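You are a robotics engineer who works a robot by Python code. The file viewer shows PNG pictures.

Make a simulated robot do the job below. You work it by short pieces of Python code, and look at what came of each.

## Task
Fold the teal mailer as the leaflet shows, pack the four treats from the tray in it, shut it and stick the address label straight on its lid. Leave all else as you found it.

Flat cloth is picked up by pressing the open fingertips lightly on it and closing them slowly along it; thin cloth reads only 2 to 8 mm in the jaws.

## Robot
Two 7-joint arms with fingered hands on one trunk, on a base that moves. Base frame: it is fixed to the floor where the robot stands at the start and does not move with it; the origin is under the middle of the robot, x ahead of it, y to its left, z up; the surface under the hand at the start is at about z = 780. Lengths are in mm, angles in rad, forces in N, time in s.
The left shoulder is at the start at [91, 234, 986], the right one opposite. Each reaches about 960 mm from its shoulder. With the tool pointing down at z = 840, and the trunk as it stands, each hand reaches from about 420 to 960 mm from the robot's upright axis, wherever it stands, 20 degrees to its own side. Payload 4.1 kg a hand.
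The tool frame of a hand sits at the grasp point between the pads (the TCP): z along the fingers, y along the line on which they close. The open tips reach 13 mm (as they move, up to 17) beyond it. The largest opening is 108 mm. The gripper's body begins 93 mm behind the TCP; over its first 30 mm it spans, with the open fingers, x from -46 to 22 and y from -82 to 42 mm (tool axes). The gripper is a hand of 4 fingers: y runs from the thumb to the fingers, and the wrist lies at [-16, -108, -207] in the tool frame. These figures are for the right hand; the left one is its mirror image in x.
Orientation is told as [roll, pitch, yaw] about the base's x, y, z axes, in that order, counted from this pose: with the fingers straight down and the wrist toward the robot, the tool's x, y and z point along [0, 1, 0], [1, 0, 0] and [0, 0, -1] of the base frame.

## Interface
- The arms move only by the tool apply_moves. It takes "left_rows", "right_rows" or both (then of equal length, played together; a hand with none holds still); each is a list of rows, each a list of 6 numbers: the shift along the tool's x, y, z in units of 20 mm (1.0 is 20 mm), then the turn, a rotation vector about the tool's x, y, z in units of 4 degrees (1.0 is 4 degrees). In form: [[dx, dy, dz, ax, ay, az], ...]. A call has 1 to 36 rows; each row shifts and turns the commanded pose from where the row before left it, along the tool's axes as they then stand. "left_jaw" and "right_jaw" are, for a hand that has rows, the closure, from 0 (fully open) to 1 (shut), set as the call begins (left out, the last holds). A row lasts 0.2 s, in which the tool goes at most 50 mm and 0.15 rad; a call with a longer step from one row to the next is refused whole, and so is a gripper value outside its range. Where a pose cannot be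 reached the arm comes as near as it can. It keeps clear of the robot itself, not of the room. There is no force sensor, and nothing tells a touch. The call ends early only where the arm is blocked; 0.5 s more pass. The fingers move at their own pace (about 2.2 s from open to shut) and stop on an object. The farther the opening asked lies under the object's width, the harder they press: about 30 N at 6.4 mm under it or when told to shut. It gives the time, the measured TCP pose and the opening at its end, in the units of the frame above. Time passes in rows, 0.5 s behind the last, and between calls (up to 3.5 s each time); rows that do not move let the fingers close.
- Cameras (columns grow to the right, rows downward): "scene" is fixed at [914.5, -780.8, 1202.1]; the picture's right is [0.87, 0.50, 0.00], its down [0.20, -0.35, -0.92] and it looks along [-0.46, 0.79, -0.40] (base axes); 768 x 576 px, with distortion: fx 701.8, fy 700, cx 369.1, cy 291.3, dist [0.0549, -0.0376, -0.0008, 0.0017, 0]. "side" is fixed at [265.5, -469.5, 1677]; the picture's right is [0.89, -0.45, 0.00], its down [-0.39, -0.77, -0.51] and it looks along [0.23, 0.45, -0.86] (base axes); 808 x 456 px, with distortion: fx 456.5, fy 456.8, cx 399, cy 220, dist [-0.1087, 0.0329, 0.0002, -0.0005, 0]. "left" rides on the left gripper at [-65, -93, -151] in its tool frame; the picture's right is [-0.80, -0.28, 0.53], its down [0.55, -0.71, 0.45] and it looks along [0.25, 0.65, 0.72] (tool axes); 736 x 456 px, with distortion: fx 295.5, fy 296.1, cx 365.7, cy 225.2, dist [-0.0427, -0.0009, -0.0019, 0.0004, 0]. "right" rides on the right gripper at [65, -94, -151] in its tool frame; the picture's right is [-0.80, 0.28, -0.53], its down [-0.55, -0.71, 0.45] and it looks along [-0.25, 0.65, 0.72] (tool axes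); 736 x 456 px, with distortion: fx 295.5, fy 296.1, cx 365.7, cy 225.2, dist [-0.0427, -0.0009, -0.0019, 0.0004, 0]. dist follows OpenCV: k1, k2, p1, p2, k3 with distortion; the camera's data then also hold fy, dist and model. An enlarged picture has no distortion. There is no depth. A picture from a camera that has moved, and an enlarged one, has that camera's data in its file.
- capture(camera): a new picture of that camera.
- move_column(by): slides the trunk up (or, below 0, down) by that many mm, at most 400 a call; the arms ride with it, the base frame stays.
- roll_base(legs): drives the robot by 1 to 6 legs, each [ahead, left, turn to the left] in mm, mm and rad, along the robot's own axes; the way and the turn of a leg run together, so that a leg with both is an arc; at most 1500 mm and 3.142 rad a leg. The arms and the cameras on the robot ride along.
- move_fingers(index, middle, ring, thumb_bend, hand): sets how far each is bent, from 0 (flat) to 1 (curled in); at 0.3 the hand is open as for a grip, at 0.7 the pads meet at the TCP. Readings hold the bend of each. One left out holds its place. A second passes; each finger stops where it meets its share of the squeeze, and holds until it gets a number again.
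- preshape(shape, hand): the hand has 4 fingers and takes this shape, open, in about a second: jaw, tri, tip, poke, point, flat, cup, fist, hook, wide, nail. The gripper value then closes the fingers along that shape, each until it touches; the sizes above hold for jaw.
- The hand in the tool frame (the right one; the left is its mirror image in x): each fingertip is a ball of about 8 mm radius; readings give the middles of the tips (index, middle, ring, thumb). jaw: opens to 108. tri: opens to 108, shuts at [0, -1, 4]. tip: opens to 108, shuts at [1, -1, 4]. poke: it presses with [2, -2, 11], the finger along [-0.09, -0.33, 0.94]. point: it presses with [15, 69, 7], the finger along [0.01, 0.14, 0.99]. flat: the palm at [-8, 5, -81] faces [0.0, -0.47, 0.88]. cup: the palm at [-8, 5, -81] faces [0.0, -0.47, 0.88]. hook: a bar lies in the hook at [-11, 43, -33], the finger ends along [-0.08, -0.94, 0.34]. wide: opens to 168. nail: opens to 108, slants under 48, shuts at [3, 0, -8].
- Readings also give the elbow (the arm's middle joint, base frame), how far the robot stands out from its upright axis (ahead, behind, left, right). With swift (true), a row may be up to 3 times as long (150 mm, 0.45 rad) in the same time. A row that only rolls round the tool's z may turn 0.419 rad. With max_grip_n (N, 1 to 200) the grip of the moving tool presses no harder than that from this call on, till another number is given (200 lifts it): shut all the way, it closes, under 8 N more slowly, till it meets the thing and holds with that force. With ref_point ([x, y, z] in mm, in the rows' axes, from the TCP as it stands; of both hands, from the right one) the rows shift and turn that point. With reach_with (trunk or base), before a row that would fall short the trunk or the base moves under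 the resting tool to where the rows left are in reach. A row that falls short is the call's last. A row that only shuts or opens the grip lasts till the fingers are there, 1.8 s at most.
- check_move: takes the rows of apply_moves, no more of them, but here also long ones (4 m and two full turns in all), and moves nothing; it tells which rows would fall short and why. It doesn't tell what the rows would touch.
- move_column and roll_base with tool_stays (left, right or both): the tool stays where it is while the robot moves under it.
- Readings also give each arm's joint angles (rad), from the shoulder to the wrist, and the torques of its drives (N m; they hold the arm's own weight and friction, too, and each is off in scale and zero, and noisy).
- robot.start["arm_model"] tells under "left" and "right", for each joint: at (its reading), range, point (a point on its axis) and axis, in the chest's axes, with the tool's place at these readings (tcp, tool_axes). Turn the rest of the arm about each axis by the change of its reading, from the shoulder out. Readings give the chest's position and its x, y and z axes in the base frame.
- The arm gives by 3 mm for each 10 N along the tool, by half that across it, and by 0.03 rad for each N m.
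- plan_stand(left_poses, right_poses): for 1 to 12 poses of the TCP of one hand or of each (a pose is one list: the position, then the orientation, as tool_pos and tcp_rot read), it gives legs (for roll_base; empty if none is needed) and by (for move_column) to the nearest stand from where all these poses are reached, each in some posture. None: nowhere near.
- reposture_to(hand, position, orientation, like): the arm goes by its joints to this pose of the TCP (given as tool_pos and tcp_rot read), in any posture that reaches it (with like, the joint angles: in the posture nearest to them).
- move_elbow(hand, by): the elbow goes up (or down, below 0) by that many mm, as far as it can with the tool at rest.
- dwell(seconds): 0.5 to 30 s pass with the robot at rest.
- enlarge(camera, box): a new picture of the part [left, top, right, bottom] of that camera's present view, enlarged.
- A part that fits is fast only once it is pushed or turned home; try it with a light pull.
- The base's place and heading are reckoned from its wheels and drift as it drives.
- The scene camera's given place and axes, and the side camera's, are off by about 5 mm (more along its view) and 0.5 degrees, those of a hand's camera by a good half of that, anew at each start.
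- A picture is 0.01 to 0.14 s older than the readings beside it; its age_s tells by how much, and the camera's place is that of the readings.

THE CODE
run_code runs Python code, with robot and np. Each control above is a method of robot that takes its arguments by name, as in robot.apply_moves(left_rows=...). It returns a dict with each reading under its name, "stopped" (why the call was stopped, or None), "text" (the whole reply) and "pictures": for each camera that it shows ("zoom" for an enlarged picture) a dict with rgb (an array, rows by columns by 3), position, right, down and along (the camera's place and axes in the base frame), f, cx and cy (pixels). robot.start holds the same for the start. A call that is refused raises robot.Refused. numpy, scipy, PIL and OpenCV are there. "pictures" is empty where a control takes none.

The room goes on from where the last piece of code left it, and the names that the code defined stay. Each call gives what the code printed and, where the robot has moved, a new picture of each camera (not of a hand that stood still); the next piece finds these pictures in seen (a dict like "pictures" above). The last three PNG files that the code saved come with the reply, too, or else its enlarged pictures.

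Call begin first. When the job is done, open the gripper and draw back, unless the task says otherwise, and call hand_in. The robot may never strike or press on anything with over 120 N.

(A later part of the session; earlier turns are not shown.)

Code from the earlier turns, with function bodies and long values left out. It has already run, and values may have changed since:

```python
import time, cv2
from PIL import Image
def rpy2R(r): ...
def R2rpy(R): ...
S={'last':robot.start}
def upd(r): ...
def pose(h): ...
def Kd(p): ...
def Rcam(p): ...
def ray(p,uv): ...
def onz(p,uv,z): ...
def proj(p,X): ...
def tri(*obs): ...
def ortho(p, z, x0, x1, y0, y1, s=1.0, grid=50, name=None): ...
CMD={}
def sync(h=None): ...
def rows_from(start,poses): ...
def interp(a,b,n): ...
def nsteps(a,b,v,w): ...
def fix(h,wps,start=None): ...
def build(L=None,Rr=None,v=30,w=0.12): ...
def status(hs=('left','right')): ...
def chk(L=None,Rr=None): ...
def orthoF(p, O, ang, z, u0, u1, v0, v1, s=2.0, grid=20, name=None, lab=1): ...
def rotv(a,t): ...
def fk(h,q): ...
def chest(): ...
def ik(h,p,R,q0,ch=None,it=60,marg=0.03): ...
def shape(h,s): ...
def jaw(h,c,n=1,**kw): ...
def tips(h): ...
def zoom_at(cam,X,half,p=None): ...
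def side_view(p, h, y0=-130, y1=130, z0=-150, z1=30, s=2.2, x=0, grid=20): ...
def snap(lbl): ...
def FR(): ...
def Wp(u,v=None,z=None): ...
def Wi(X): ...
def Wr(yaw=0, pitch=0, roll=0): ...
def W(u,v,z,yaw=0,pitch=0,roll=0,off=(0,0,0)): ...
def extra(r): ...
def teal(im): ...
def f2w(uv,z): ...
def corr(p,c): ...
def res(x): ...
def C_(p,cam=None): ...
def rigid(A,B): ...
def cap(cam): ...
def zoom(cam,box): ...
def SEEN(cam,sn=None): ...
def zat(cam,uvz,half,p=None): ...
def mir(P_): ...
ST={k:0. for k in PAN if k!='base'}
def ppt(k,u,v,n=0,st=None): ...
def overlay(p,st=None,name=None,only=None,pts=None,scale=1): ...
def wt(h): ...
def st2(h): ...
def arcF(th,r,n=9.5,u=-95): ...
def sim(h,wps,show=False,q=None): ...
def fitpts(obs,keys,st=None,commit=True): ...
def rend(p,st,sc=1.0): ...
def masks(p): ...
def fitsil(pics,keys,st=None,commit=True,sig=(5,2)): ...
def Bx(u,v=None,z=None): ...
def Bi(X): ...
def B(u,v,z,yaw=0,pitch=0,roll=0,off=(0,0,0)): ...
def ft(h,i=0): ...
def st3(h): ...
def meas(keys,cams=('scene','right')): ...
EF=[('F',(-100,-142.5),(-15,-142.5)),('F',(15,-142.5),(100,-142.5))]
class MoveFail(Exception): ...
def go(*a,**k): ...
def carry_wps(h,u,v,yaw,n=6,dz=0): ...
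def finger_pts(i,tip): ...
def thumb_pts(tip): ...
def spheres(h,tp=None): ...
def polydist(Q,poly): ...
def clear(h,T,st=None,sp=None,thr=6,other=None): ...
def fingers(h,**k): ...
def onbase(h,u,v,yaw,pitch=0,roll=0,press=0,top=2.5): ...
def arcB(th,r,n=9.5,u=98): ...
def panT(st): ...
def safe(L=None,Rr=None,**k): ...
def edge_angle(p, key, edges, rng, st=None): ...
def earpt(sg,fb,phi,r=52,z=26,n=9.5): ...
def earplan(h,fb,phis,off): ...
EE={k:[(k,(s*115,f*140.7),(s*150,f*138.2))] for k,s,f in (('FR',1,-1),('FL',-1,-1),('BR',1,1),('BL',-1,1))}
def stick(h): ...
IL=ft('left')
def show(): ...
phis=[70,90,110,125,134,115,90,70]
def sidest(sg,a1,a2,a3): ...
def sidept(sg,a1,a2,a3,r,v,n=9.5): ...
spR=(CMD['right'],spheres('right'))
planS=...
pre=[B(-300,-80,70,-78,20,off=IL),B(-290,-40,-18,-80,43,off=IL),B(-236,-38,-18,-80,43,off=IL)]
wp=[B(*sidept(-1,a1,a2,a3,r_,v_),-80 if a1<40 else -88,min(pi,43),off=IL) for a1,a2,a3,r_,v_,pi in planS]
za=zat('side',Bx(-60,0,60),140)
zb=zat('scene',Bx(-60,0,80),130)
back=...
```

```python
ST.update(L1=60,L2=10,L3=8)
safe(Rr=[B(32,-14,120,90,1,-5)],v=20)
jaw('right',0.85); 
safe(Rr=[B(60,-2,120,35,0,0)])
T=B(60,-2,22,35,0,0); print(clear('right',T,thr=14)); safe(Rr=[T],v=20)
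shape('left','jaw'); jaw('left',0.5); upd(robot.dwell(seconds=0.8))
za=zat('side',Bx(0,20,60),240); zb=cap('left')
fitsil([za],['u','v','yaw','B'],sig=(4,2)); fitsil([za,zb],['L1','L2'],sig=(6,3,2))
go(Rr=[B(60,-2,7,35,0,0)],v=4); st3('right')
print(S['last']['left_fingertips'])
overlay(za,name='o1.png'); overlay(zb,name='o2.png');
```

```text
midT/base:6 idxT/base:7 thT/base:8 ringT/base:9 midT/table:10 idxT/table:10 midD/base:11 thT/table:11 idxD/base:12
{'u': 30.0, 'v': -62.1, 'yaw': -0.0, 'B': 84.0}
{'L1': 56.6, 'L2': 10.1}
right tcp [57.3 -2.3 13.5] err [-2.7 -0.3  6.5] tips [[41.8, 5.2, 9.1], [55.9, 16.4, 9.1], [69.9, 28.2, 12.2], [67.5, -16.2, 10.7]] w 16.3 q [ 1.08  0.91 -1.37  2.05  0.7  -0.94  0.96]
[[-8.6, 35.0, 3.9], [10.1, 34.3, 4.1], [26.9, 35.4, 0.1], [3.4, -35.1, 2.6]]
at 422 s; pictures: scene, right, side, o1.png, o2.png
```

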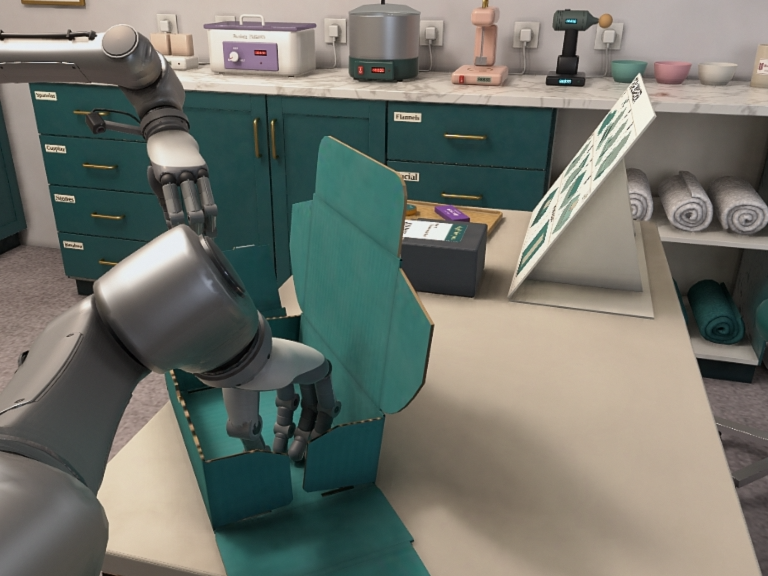

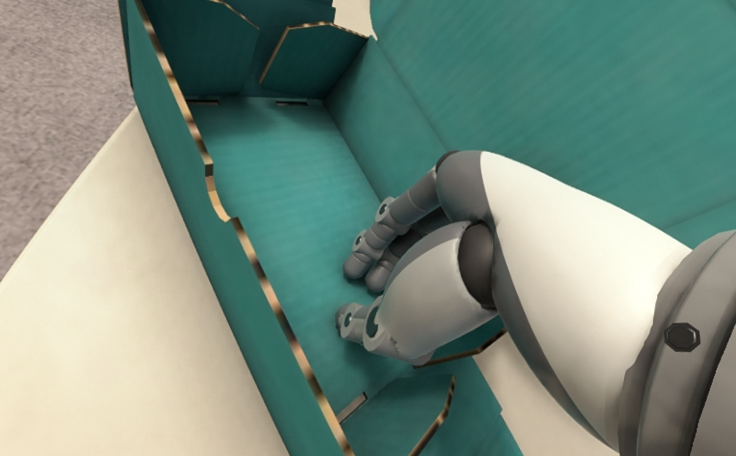

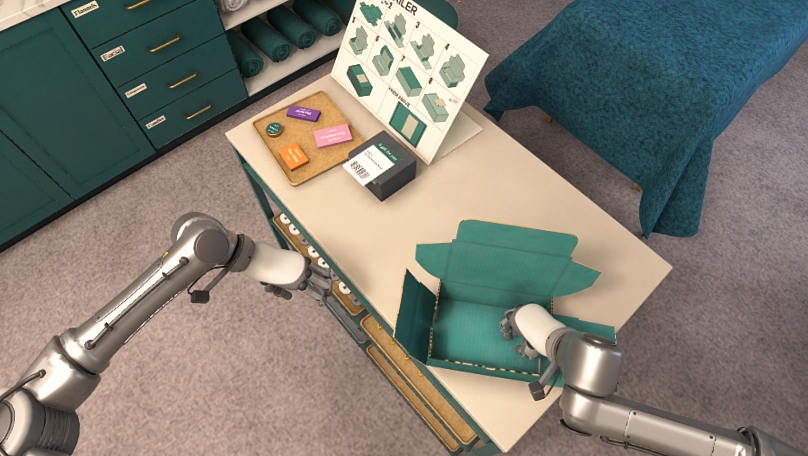

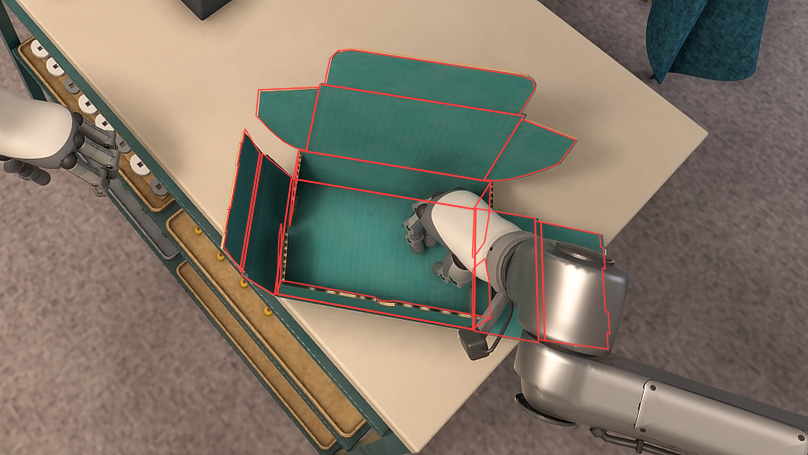

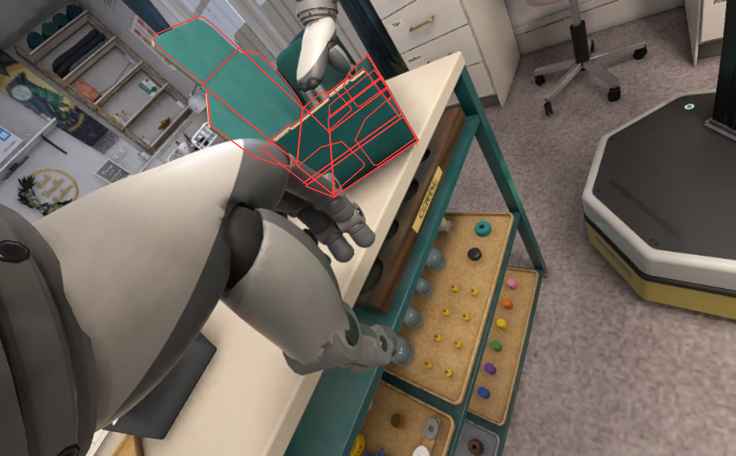

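```python
def rollplan(h):
    sg=1 if h=='right' else -1; tp=np.array(S['last'][h+'_fingertips']); OF=tp[1].copy(); OF[1]=tp[:3,1].mean(); OT=tp[3].copy(); OT[0]=OF[0]
    k='R' if sg>0 else 'L'; a1,a2,a3=ST[k+'1'],ST[k+'2'],ST[k+'3']; out=[]
    for a1_,a2_,a3_,r_,pi,n in [(a1,a2,a3,40,48,32),(a1,a2,a3,40,48,12),(70,12,10,42,48,10),(85,15,13,45,42,10),(90,22,20,48,36,9.5),(90,33,30,48,30,9.5),(90,42,38,47,27,9.5)]:
        out.append((B(*sidept(sg,a1_,a2_,a3_,r_,0,n),sg*90,pi,off=OF),sidest(sg,a1_,a2_,a3_)))
    for zt_,pi,ps in [(57,24,92),(52,16,107),(46,9,120),(42,3,131)]:
        out.append((B(sg*123.5,0,zt_,sg*90,pi,off=OT),sidest(sg,90,ps/2+2,ps/2-2)))
    return out
PL=rollplan('left'); spR=(CMD['right'],spheres('right'))
for T,s in PL: print(np.round(Bi(Wi(T[0]+T[1]@ft('left',1)))),np.round(Bi(Wi(T[0]+T[1]@ft('left',3)))),clear('left',T,s,other=spR,thr=8))
wp=[T for T,s in PL]; print(sim('left',wp),chk(L=wp)['text'].split('\n')[0])
```

```text
[-197.   -0.   97.] [-244.   -7.   46.] 
[-177.    0.  102.] [-225.   -7.   52.] midM/L3:-4 midD/L3:-4 ringM/L3:-2 ringD/L3:-2 idxM/L3:1 idxD/L3:1 idxT/L3:3 midT/L3:3 ringT/L3:4
[-147.   -0.  117.] [-195.   -7.   66.] midM/L3:0 midD/L3:0 idxT/L3:1 midT/L3:1 idxD/L3:3 ringT/L3:3 ringM/L3:3 ringD/L3:3 idxM/L3:5
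[-110.    0.  124.] [-163.   -7.   79.] idxT/L3:1 midT/L3:1 midD/L3:3 ringT/L3:4 idxD/L3:5 midM/L3:5 ringD/L3:6
[-86.   0. 121.] [-143.   -7.   81.] midT/L3:0 idxT/L3:0 ringT/L3:4 midD/L3:4 idxD/L3:5 ringD/L3:8
[-71.   0. 108.] [-132.   -7.   75.] midT/L3:-0 idxT/L3:0 ringT/L3:4 midD/L3:5 idxD/L3:7
[-64.   0.  95.] [-127.   -7.   65.] midT/L3:-0 idxT/L3:0 thT/FL:2 ringT/L3:4 thT/L1:4 midD/L3:6 idxD/L3:7 thT/L2:7
[-59.   0.  84.] [-123.   -7.   57.] thT/FL:-4 midT/L3:-1 idxT/L3:-1 thT/L1:1 thD/FL:2 ringT/L3:3 thD/L1:5 midD/L3:6 idxD/L3:7
[-56.   0.  70.] [-123.   -7.   52.] thT/FL:-4 midT/L3:-1 thD/FL:-1 idxT/L3:-1 thT/L1:1 ringT/L3:3 thD/L1:4 midD/L3:6 idxD/L3:7
[-55.   0.  55.] [-124.   -7.   46.] thT/FL:-4 thD/FL:-2 midT/L3:-1 idxT/L3:-1 thT/L1:1 ringT/L3:3 thD/L1:3 midD/L3:7 idxD/L3:7
[-54.  -0.  44.] [-123.   -7.   42.] thT/FL:-4 thD/FL:-3 thT/L1:1 midT/L3:1 idxT/L3:2 thD/L1:2 thM/FL:3 thM/L1:5 ringT/L3:5
(0.0, 0.39, [1.35, 0.9, -1.44, 1.81, 1.88, -0.71, -0.57], [[-438.0, -257.0, 348.0], [-354.0, -190.0, 322.0], [-177.0, -56.0, 247.0], [-142.0, -56.0, 205.0]]) every row is in reach
at 422 s; pictures: scene, side
```

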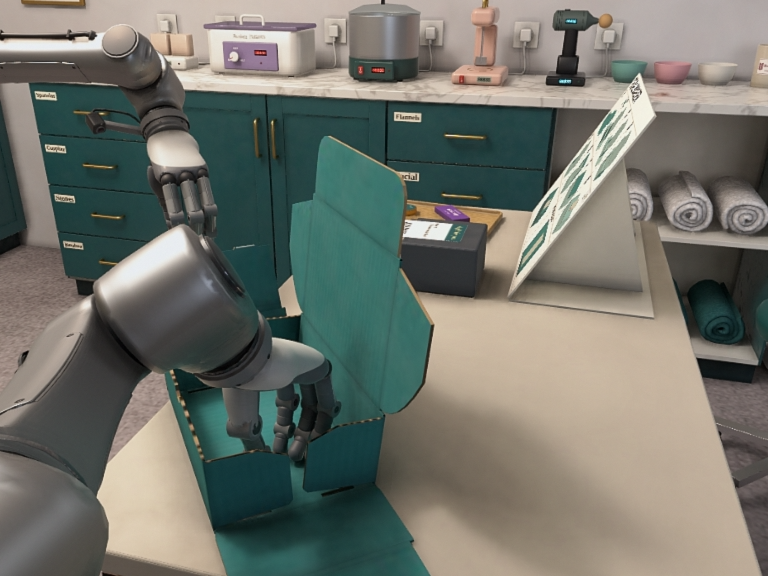

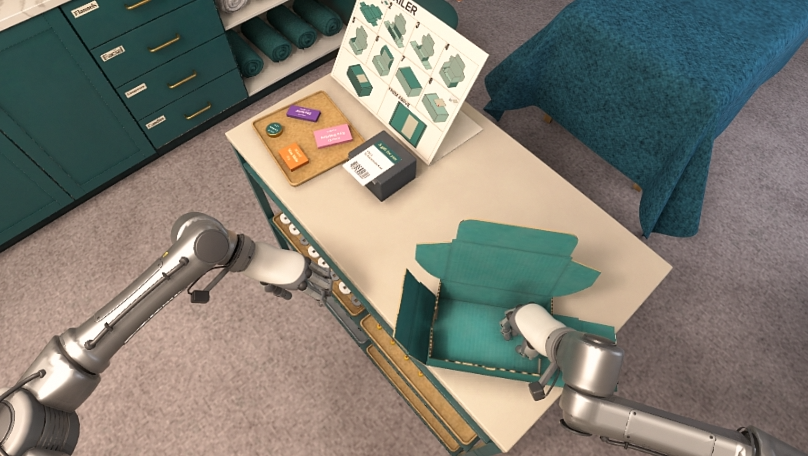

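```python
safe(L=wp[:1]); safe(L=wp[1:9],v=7,w=0.06); st3('left'); st3('right')
ST.update(L1=90,L2=55,L3=52,FL=90)
za=zat('side',Bx(-80,0,60),110); zc=cap('right')
zd=zoom('right',[120,0,420,170])
overlay(za,name='o1.png',pts=wt('left')); overlay(zd,name='o2.png',only=['base','L1','L2','L3','F','B']);
```

```text
left tcp [-92.5 -11.5  64.6] err [-2.  -1.4  0.4] tips [[-57.6, -20.0, 70.3], [-56.9, -1.1, 69.3], [-58.4, 15.3, 74.5], [-125.4, -7.9, 52.2]] w 53.7 q [ 1.02  0.91 -1.    1.83  1.88 -0.84 -0.71]
right tcp [56.9 -2.6 13.7] err [-3.1 -0.6  6.7] tips [[41.8, 4.9, 8.5], [55.5, 16.1, 9.3], [69.4, 27.9, 12.2], [67.1, -16.5, 11.0]] w 15.3 q [ 1.08  0.91 -1.37  2.04  0.7  -0.94  0.96]
at 429 s; pictures: scene, left, side, o1.png, o2.png
```

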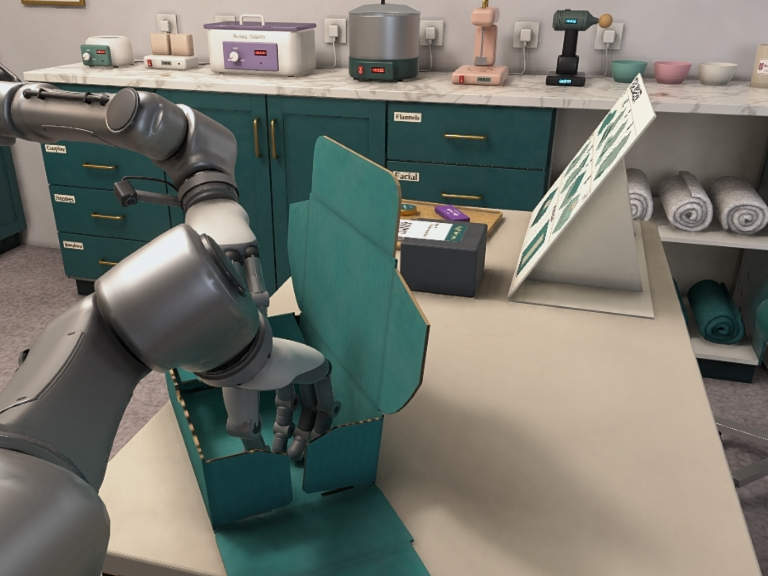

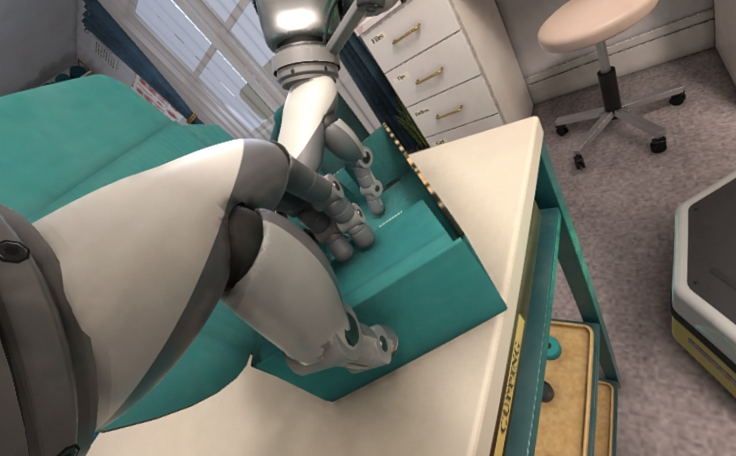

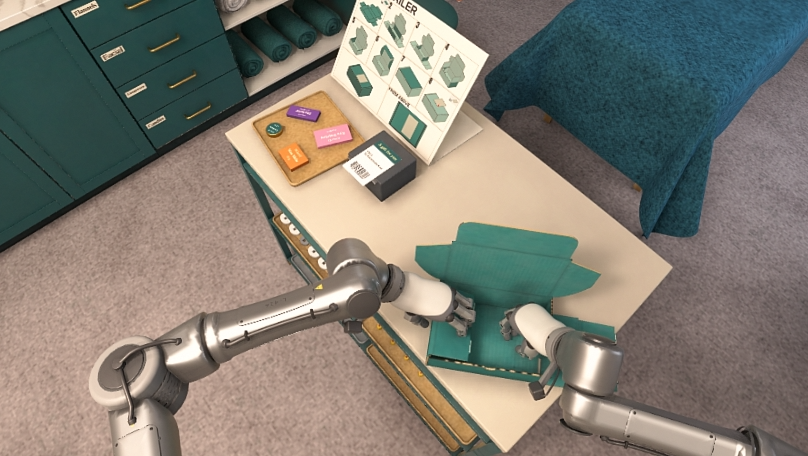

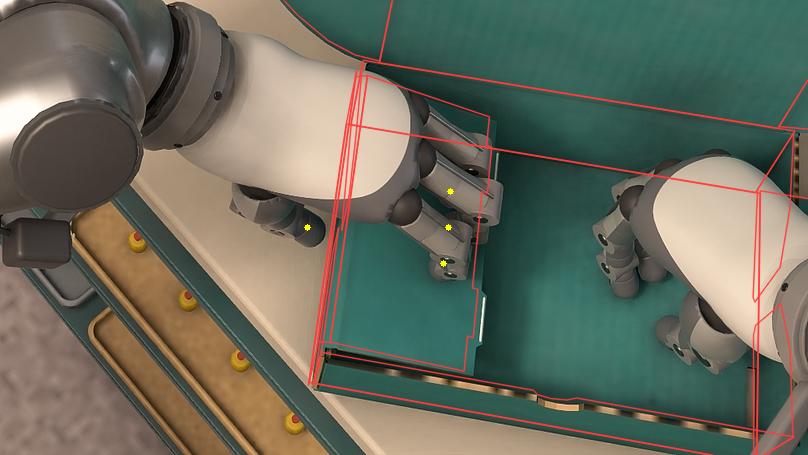

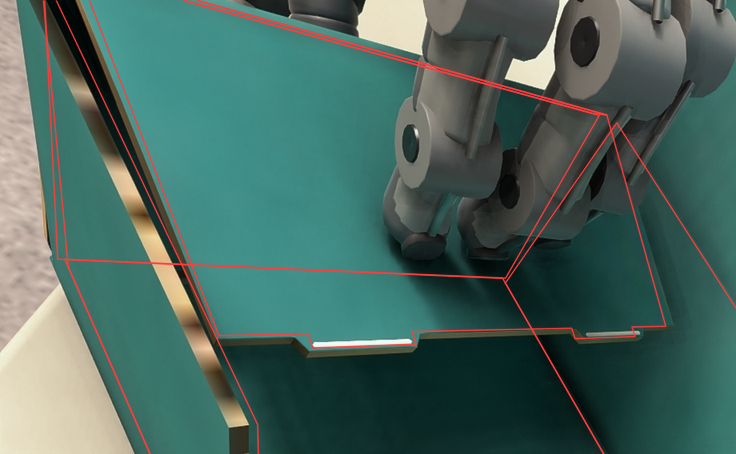

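```python
ST.update(u=31.5)
def thumbT(h,zt_,pi,D):
    sg=1 if h=='right' else -1
    return B(sg*123.5,0,zt_,sg*90,pi,off=(-sg*9.5,-D/2,2.6))
safe(L=[thumbT('left',46,9,70),thumbT('left',42,3,70)],v=6,w=0.05)
go(Rr=[B(58.5,-2,15.5,35,0,0)],v=4)
go(L=[thumbT('left',36,2,57)],lj=0.62,v=5); st3('left')
go(L=[thumbT('left',30,1,44)],lj=0.74,v=5); st3('left')
ST.update(L2=84,L3=78)
zd=zoom('right',[100,0,400,170]); overlay(zd,name='o2.png',only=['base','L1','L2','L3','F','B']);
za=zat('side',Bx(-80,0,60),110); overlay(za,name='o1.png',pts=wt('left'));
```

```text
left tcp [-93.9 -10.5  41.1] err [ 1.2 -1.   1.5] tips [[-62.7, -19.2, 37.5], [-62.2, -1.0, 37.8], [-64.5, 15.8, 41.8], [-120.6, -8.2, 36.9]] w 45.7 q [ 1.13  0.87 -1.14  1.84  1.68 -0.93 -0.51]
left tcp [-102.8   -9.2   34.1] err [-1.3  0.3  1.1] tips [[-79.8, -18.5, 31.5], [-78.5, 0.5, 31.9], [-77.1, 16.8, 34.9], [-120.0, -9.0, 32.3]] w 33.7 q [ 1.12  0.87 -1.15  1.83  1.68 -0.94 -0.52]
at 434 s; pictures: scene, left, side, o2.png, o1.png
```

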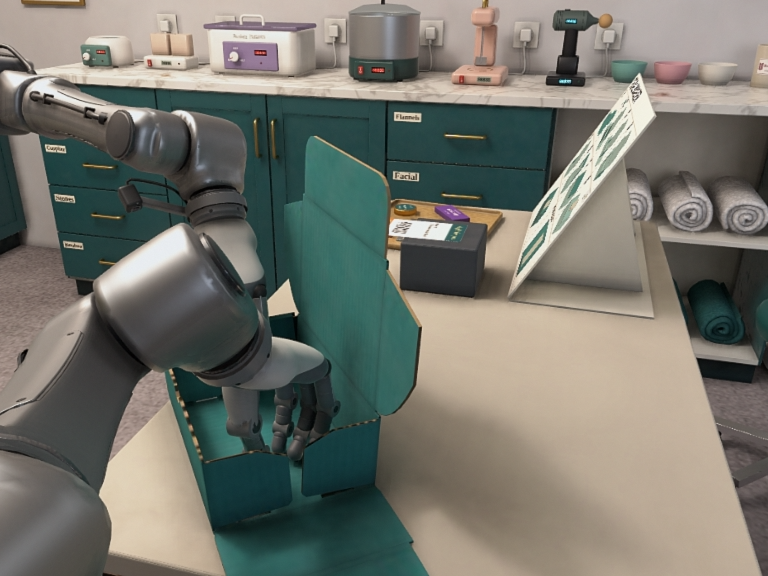

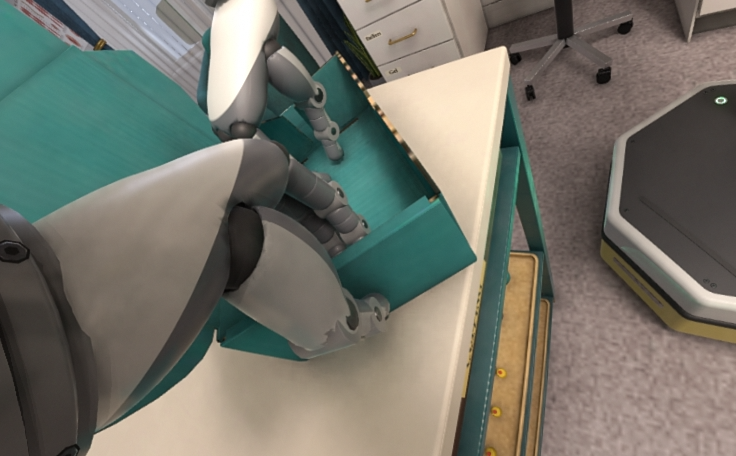

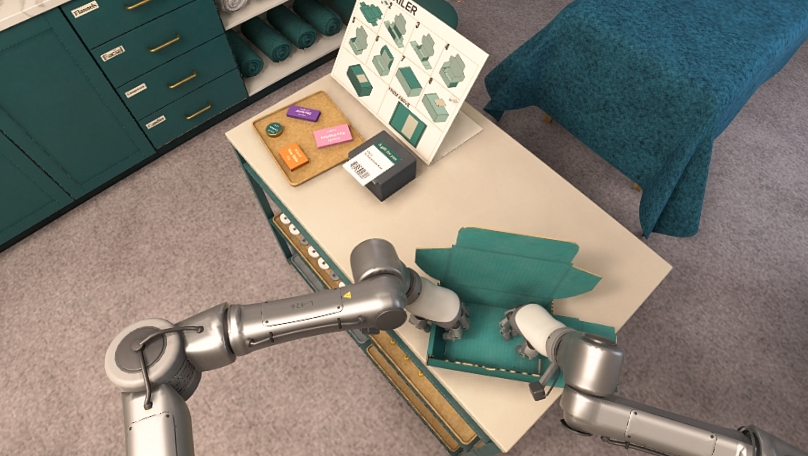

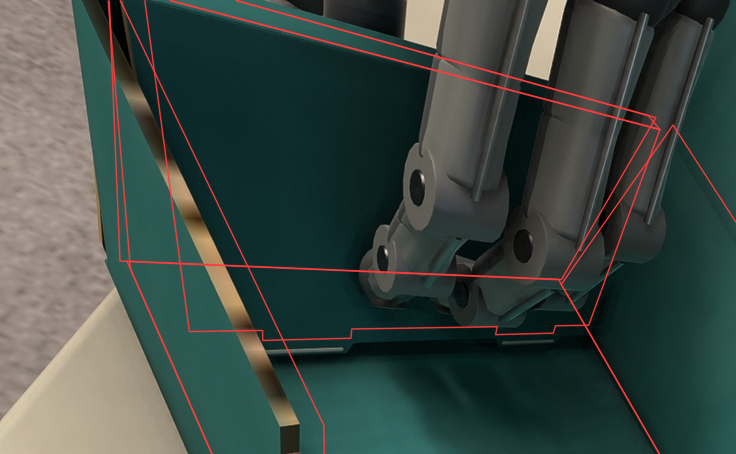

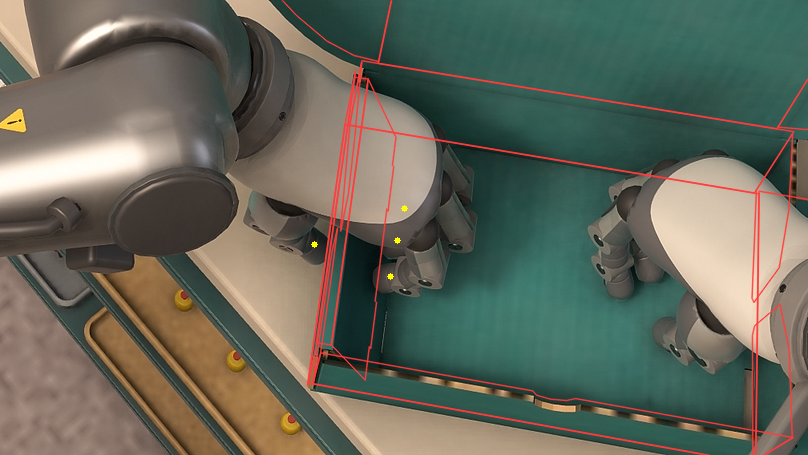

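```python
go(L=[thumbT('left',26,0,30)],lj=1.0,v=4,max_grip_n=200); st3('left')
jaw('left',1.0,n=4); st3('left')
ST.update(L2=90,L3=90)
zd=zoom('right',[100,0,400,170]); 
za=zat('side',Bx(-80,0,60),110); overlay(za,name='o1.png',pts=wt('left')); Image.fromarray(zd['rgb']).save('o2.png')
```

```text
left tcp [-109.5  -10.    33.5] err [-1.  -0.5  4.9] tips [[-90.4, -18.2, 29.9], [-89.8, 0.7, 30.2], [-89.1, 16.6, 33.3], [-124.0, -10.3, 31.2]] w 25.0 q [ 1.12  0.88 -1.15  1.83  1.67 -0.95 -0.52]
left tcp [-110.6   -9.7   32.3] err [-2.1 -0.2  3.7] tips [[-96.0, -17.8, 29.6], [-94.6, 0.4, 29.9], [-94.0, 17.9, 32.7], [-122.8, -10.6, 31.4]] w 20.3 q [ 1.12  0.88 -1.16  1.83  1.67 -0.95 -0.52]
at 437 s; pictures: scene, left, side, o1.png, o2.png
```

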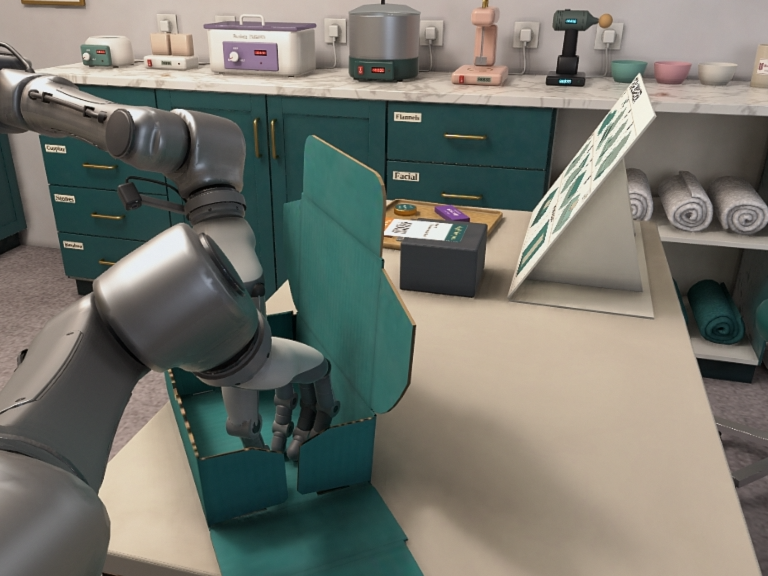

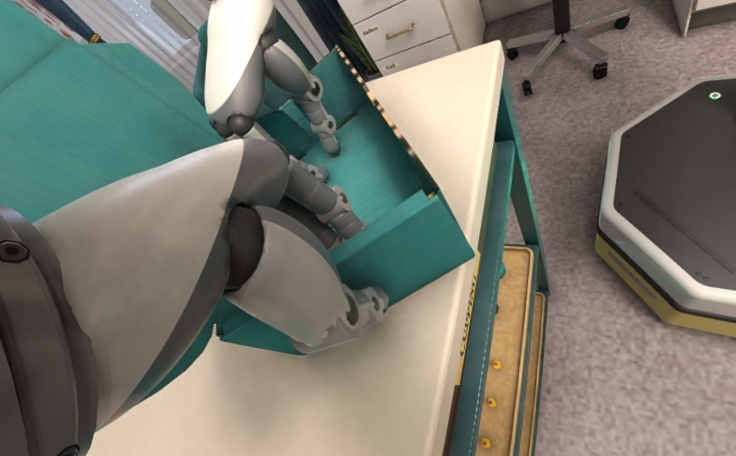

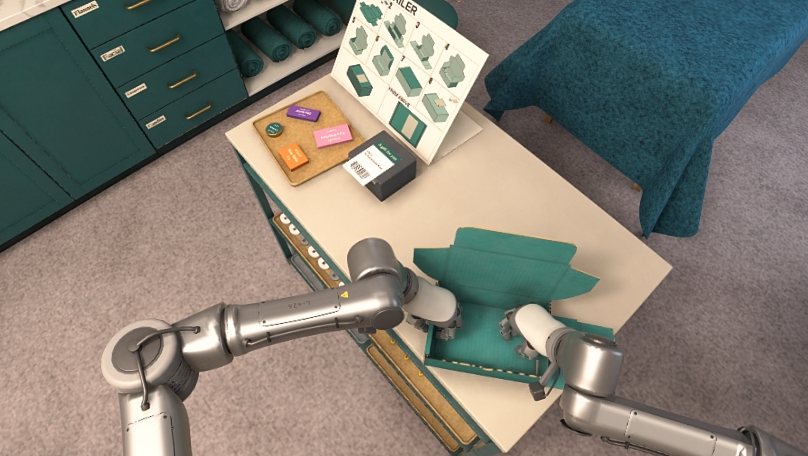

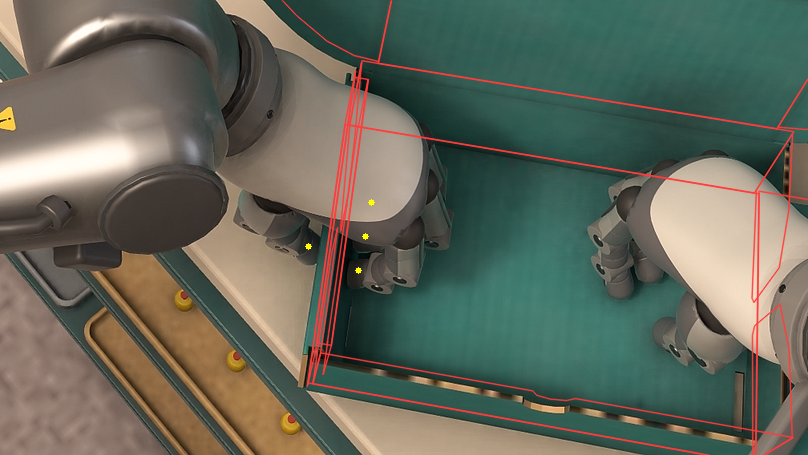

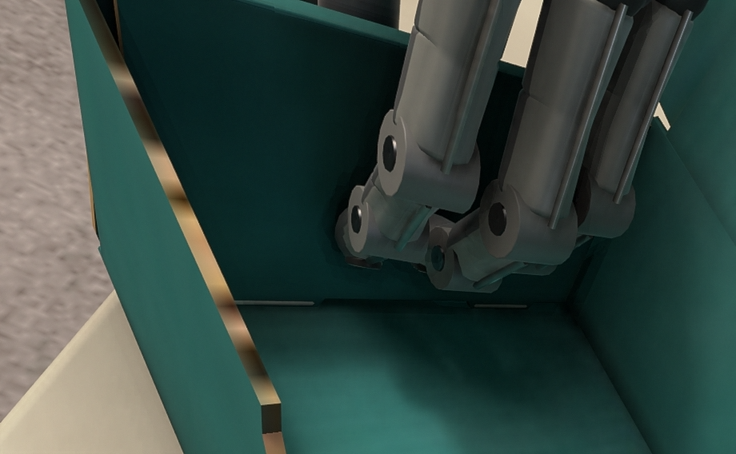

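```python
upd(robot.dwell(seconds=1)); st3('left'); print(S['last']['left_fingertips'],S['last']['left_bend'])
zb=zat('side',Bx(0,20,60),240); fitsil([zb],['u','v','yaw','B'],sig=(4,2))
zd=zoom('right',[170,70,360,150]); zc=cap('left')
Image.fromarray(np.clip((zd['rgb']/255.)**0.55*255,0,255).astype('u1')).save('o1.png'); overlay(zc,name='o2.png',only=['base','L1','L2','L3','F','B'],scale=1.5)
za=zat('side',Bx(-105,-45,35),50); overlay(za,name='o3.png',only=['base','L1','L2','L3','F']);
```

```text
left tcp [-110.1  -10.3   31.2] err [-1.6 -0.8  2.6] tips [[-98.5, -18.8, 27.6], [-97.9, -0.9, 28.8], [-95.9, 17.0, 31.8], [-118.1, -11.0, 31.7]] w 13.6 q [ 1.12  0.88 -1.16  1.83  1.67 -0.95 -0.52]
[[-8.4, 11.6, 3.7], [9.5, 12.1, 2.4], [27.4, 14.0, -0.6], [-0.7, -8.0, -0.5]] [0.68, 0.68, 0.67, 0.66]
{'u': 33.9, 'v': -63.5, 'yaw': -0.1, 'B': 87.0}
at 438 s; pictures: scene, left, side, o1.png, o2.png, o3.png
```

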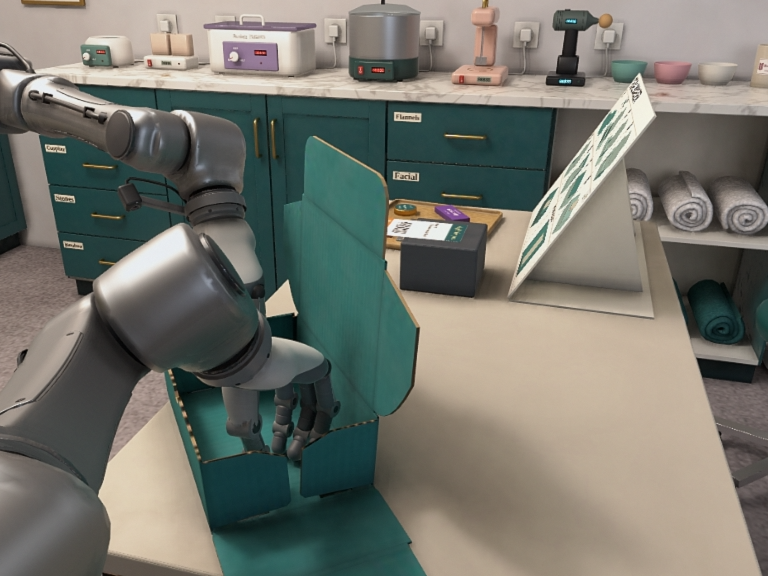

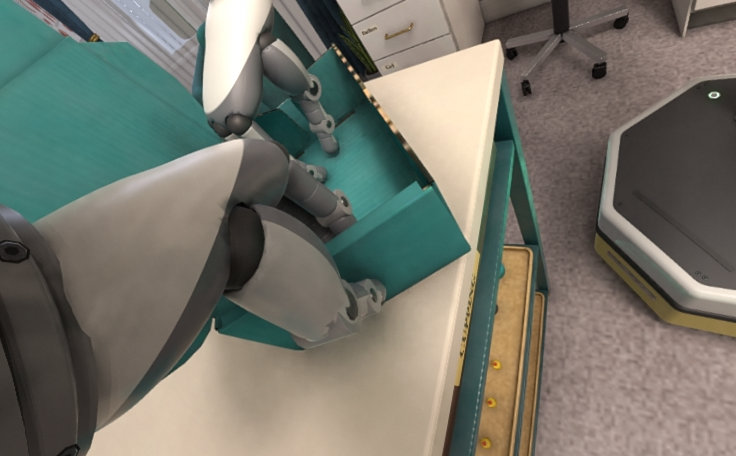

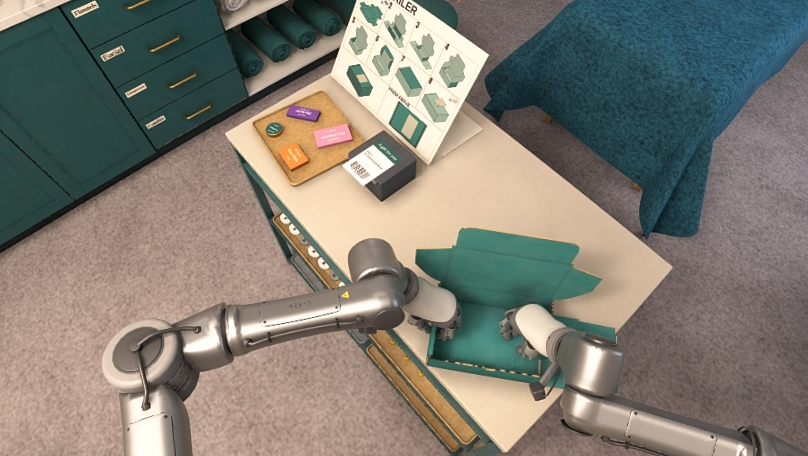

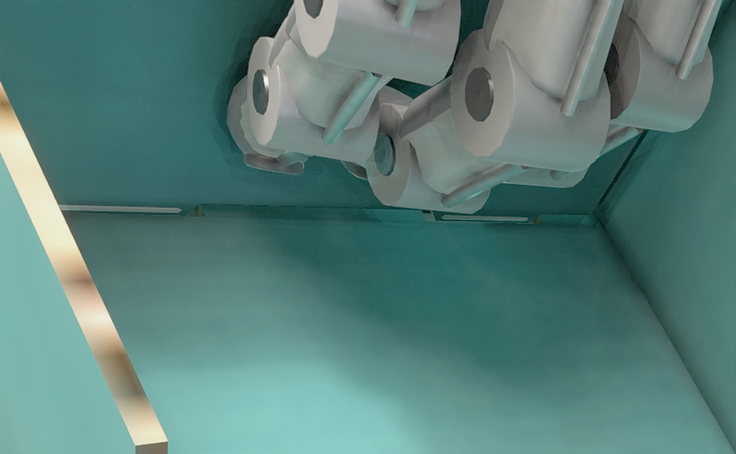

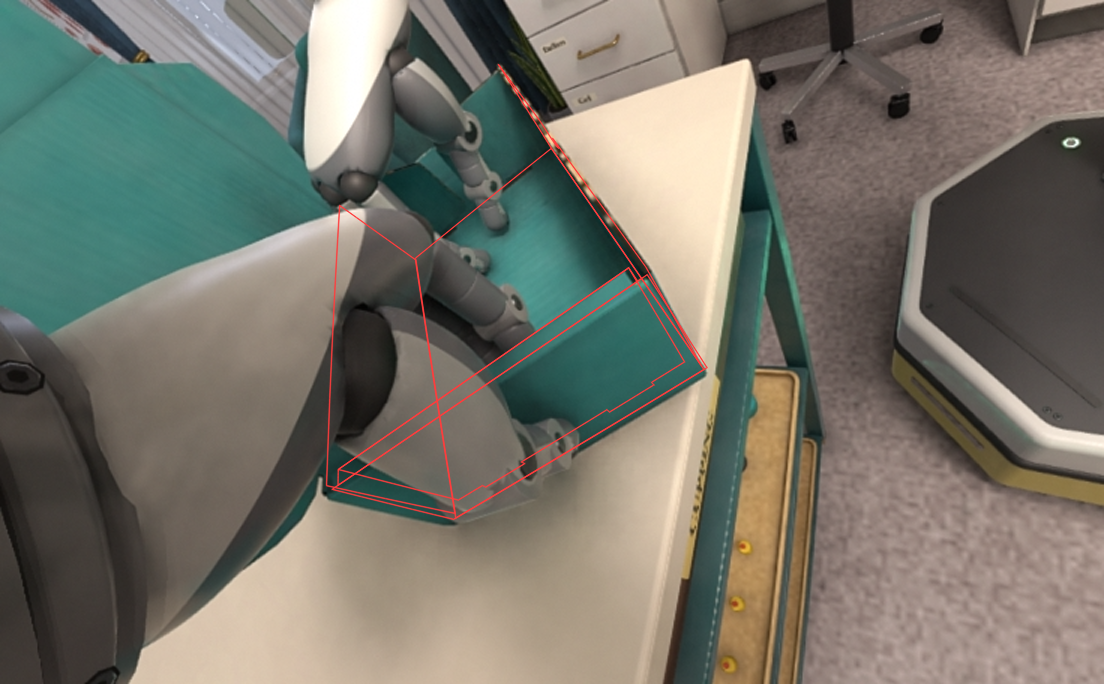

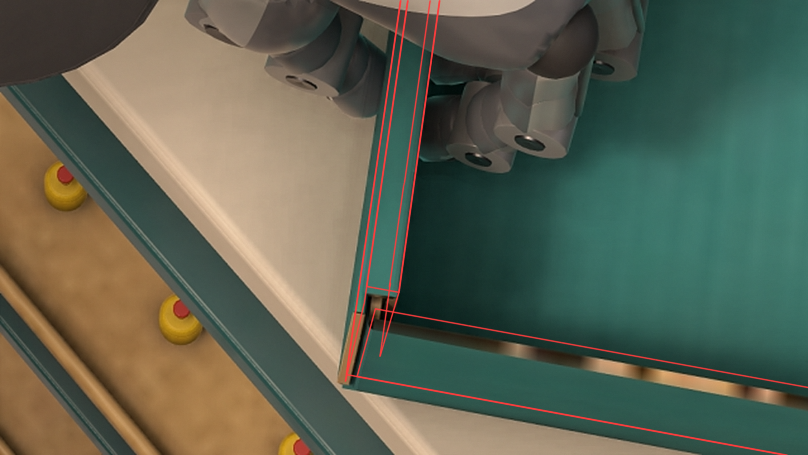

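```python
p,R=CMD['left']; go(L=[(p+[0,0,-3],R)],v=2); upd(robot.dwell(seconds=1)); st3('left')
z1=zoom('right',[170,70,360,150])
go(L=[(p+[0,0,2],R)],v=3); jaw('left',0.72,n=3); upd(robot.dwell(seconds=1.5)); st3('left')
z2=zoom('right',[170,70,360,150])
def gam(im,g=0.6): return np.clip((im/255.)**g*255,0,255).astype('u1')
Image.fromarray(np.vstack([gam(z1['rgb']),gam(z2['rgb'])])).save('o1.png')
za=zat('side',Bx(-80,0,60),110); overlay(za,name='o2.png',only=['base','L1','L2','L3','F']);
```

```text
left tcp [-112.3   -9.    31. ] err [-1.5 -0.6  5.4] tips [[-99.7, -19.5, 28.3], [-100.3, 1.6, 27.7], [-99.8, 18.2, 32.7], [-120.3, -9.7, 31.5]] w 12.5 q [ 1.12  0.88 -1.16  1.83  1.67 -0.95 -0.52]
left tcp [-112.7   -8.9   30.9] err [-1.9 -0.6  0.3] tips [[-90.3, -18.2, 26.9], [-89.6, 0.9, 25.7], [-89.1, 17.5, 30.2], [-136.3, -8.2, 27.3]] w 31.7 q [ 1.12  0.88 -1.16  1.83  1.67 -0.95 -0.52]
at 444 s; pictures: scene, left, side, o1.png, o2.png
```

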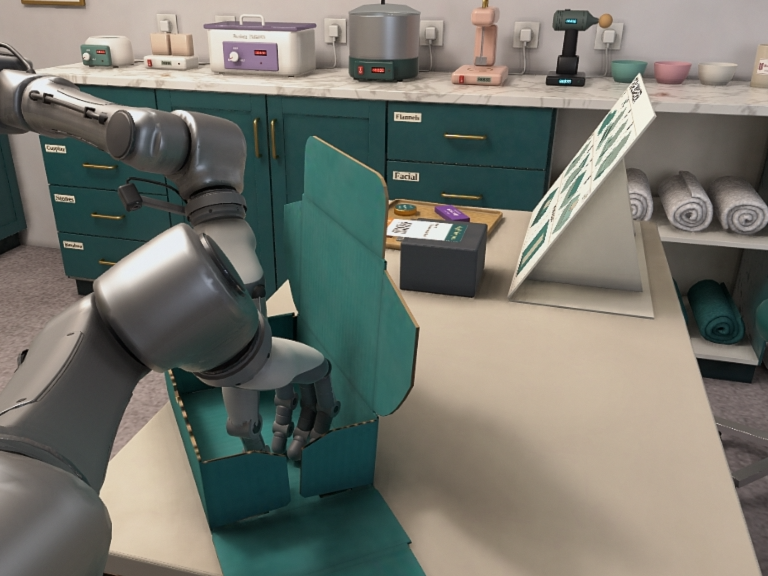

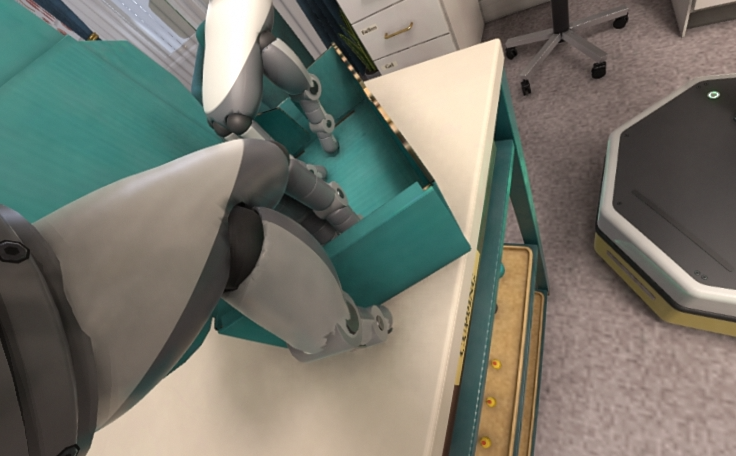

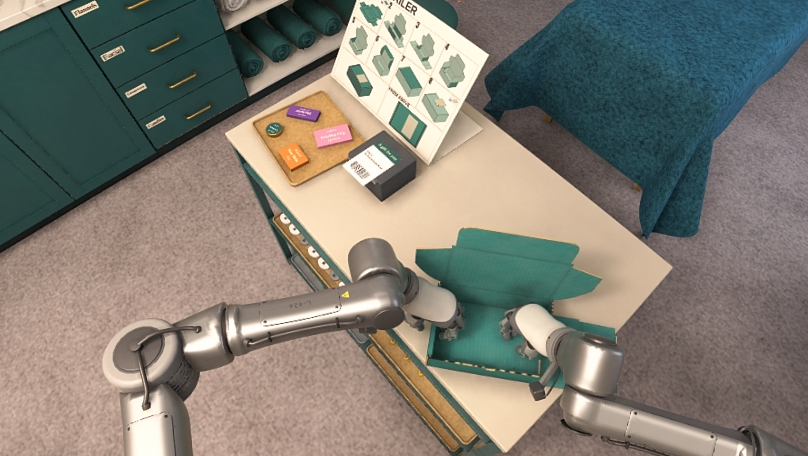

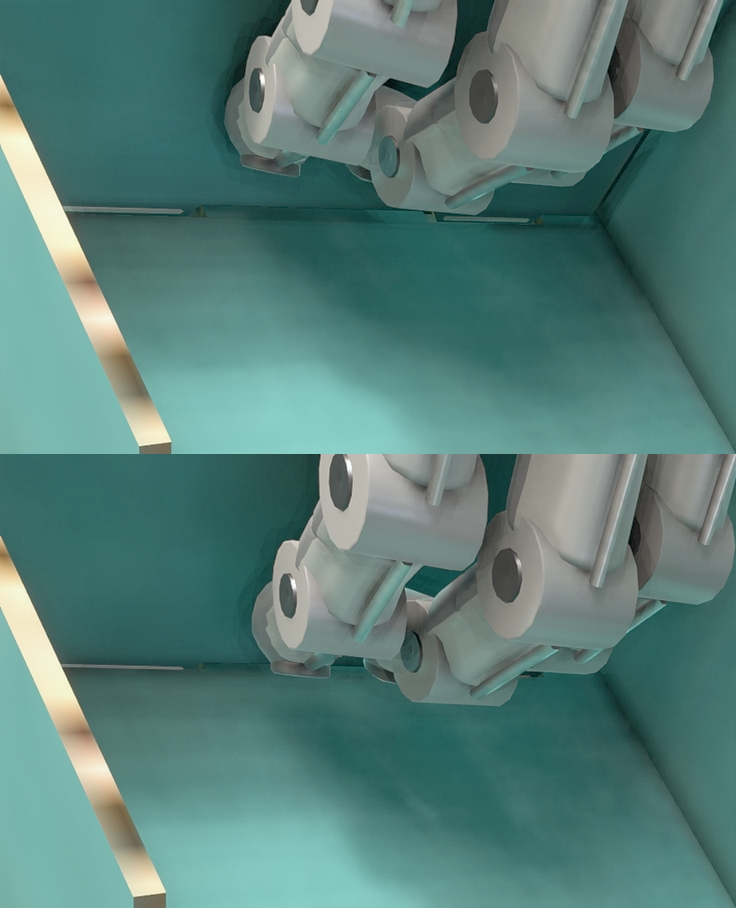

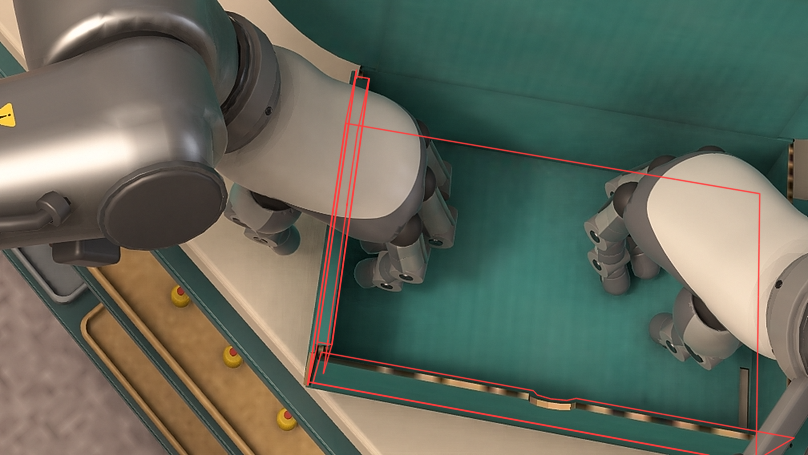

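```python
jaw('left',0.55)
safe(L=[B(-110,-9,130,-90,0)],Rr=[B(58,-2,125,35,0,0)],v=20)
safe(Rr=[B(250,-60,180,70,5)])
jaw('left',0.0); IR=stick('right')
zb=zat('side',Bx(0,20,60),240); zc=cap('scene'); fitsil([zb,zc],['u','v','yaw','B'],sig=(4,2))
za=zat('side',Bx(60,0,40),110); ST['F']=edge_angle(za,'F',EF[1:],np.arange(68,105,.25))
for k in ('FR','BR'): ST[k]=edge_angle(za,k,EE[k],np.arange(50,130,.5))
show(); overlay(za,name='o1.png')
safe(L=[B(-20,-12,125,-90,1,5)]); T=B(-20,-12,22,-90,1,5); print(clear('left',T,thr=14)); safe(L=[T],v=20)
go(L=[B(-20,-12,6,-90,1,5)],v=4); st3('left')
```

```text
right [[12.0, 105.4, -29.0], [-10.5, -9.1, -55.6], [-25.8, -11.3, -67.5], [11.1, 35.7, -32.6]]
{'u': 32.6, 'v': -63.7, 'yaw': -0.6, 'B': 87.0}
{'F': 85.8, 'B': 87.0, 'FR': 89.5, 'FL': 90.0, 'BR': 93.0, 'BL': 92.5, 'lid': 0.0, 'DR': 0.0, 'DL': 0.0, 'T': 0.0, 'R1': 0.0, 'R2': 0.0, 'R3': 0.0, 'L1': 90.0, 'L2': 90.0, 'L3': 90.0, 'u': 32.6, 'v': -63.7, 'yaw': -0.6, 'tx': 0.0, 'ty': 0.0, 'z': 0.0}
idxT/base:8 thT/base:8 midT/base:9 idxT/table:11 thT/table:11 midT/table:12
left tcp [-20.  -12.3  11.7] err [-0.  -0.3  5.7] tips [[40.8, -21.6, 8.9], [42.1, -2.6, 10.5], [41.8, 15.6, 16.1], [-82.4, -4.4, 9.0]] w 104.4 q [ 1.14  0.72 -1.25  1.83  1.41 -0.83 -0.33]
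at 459 s; pictures: scene, right, left, side, o1.png
```

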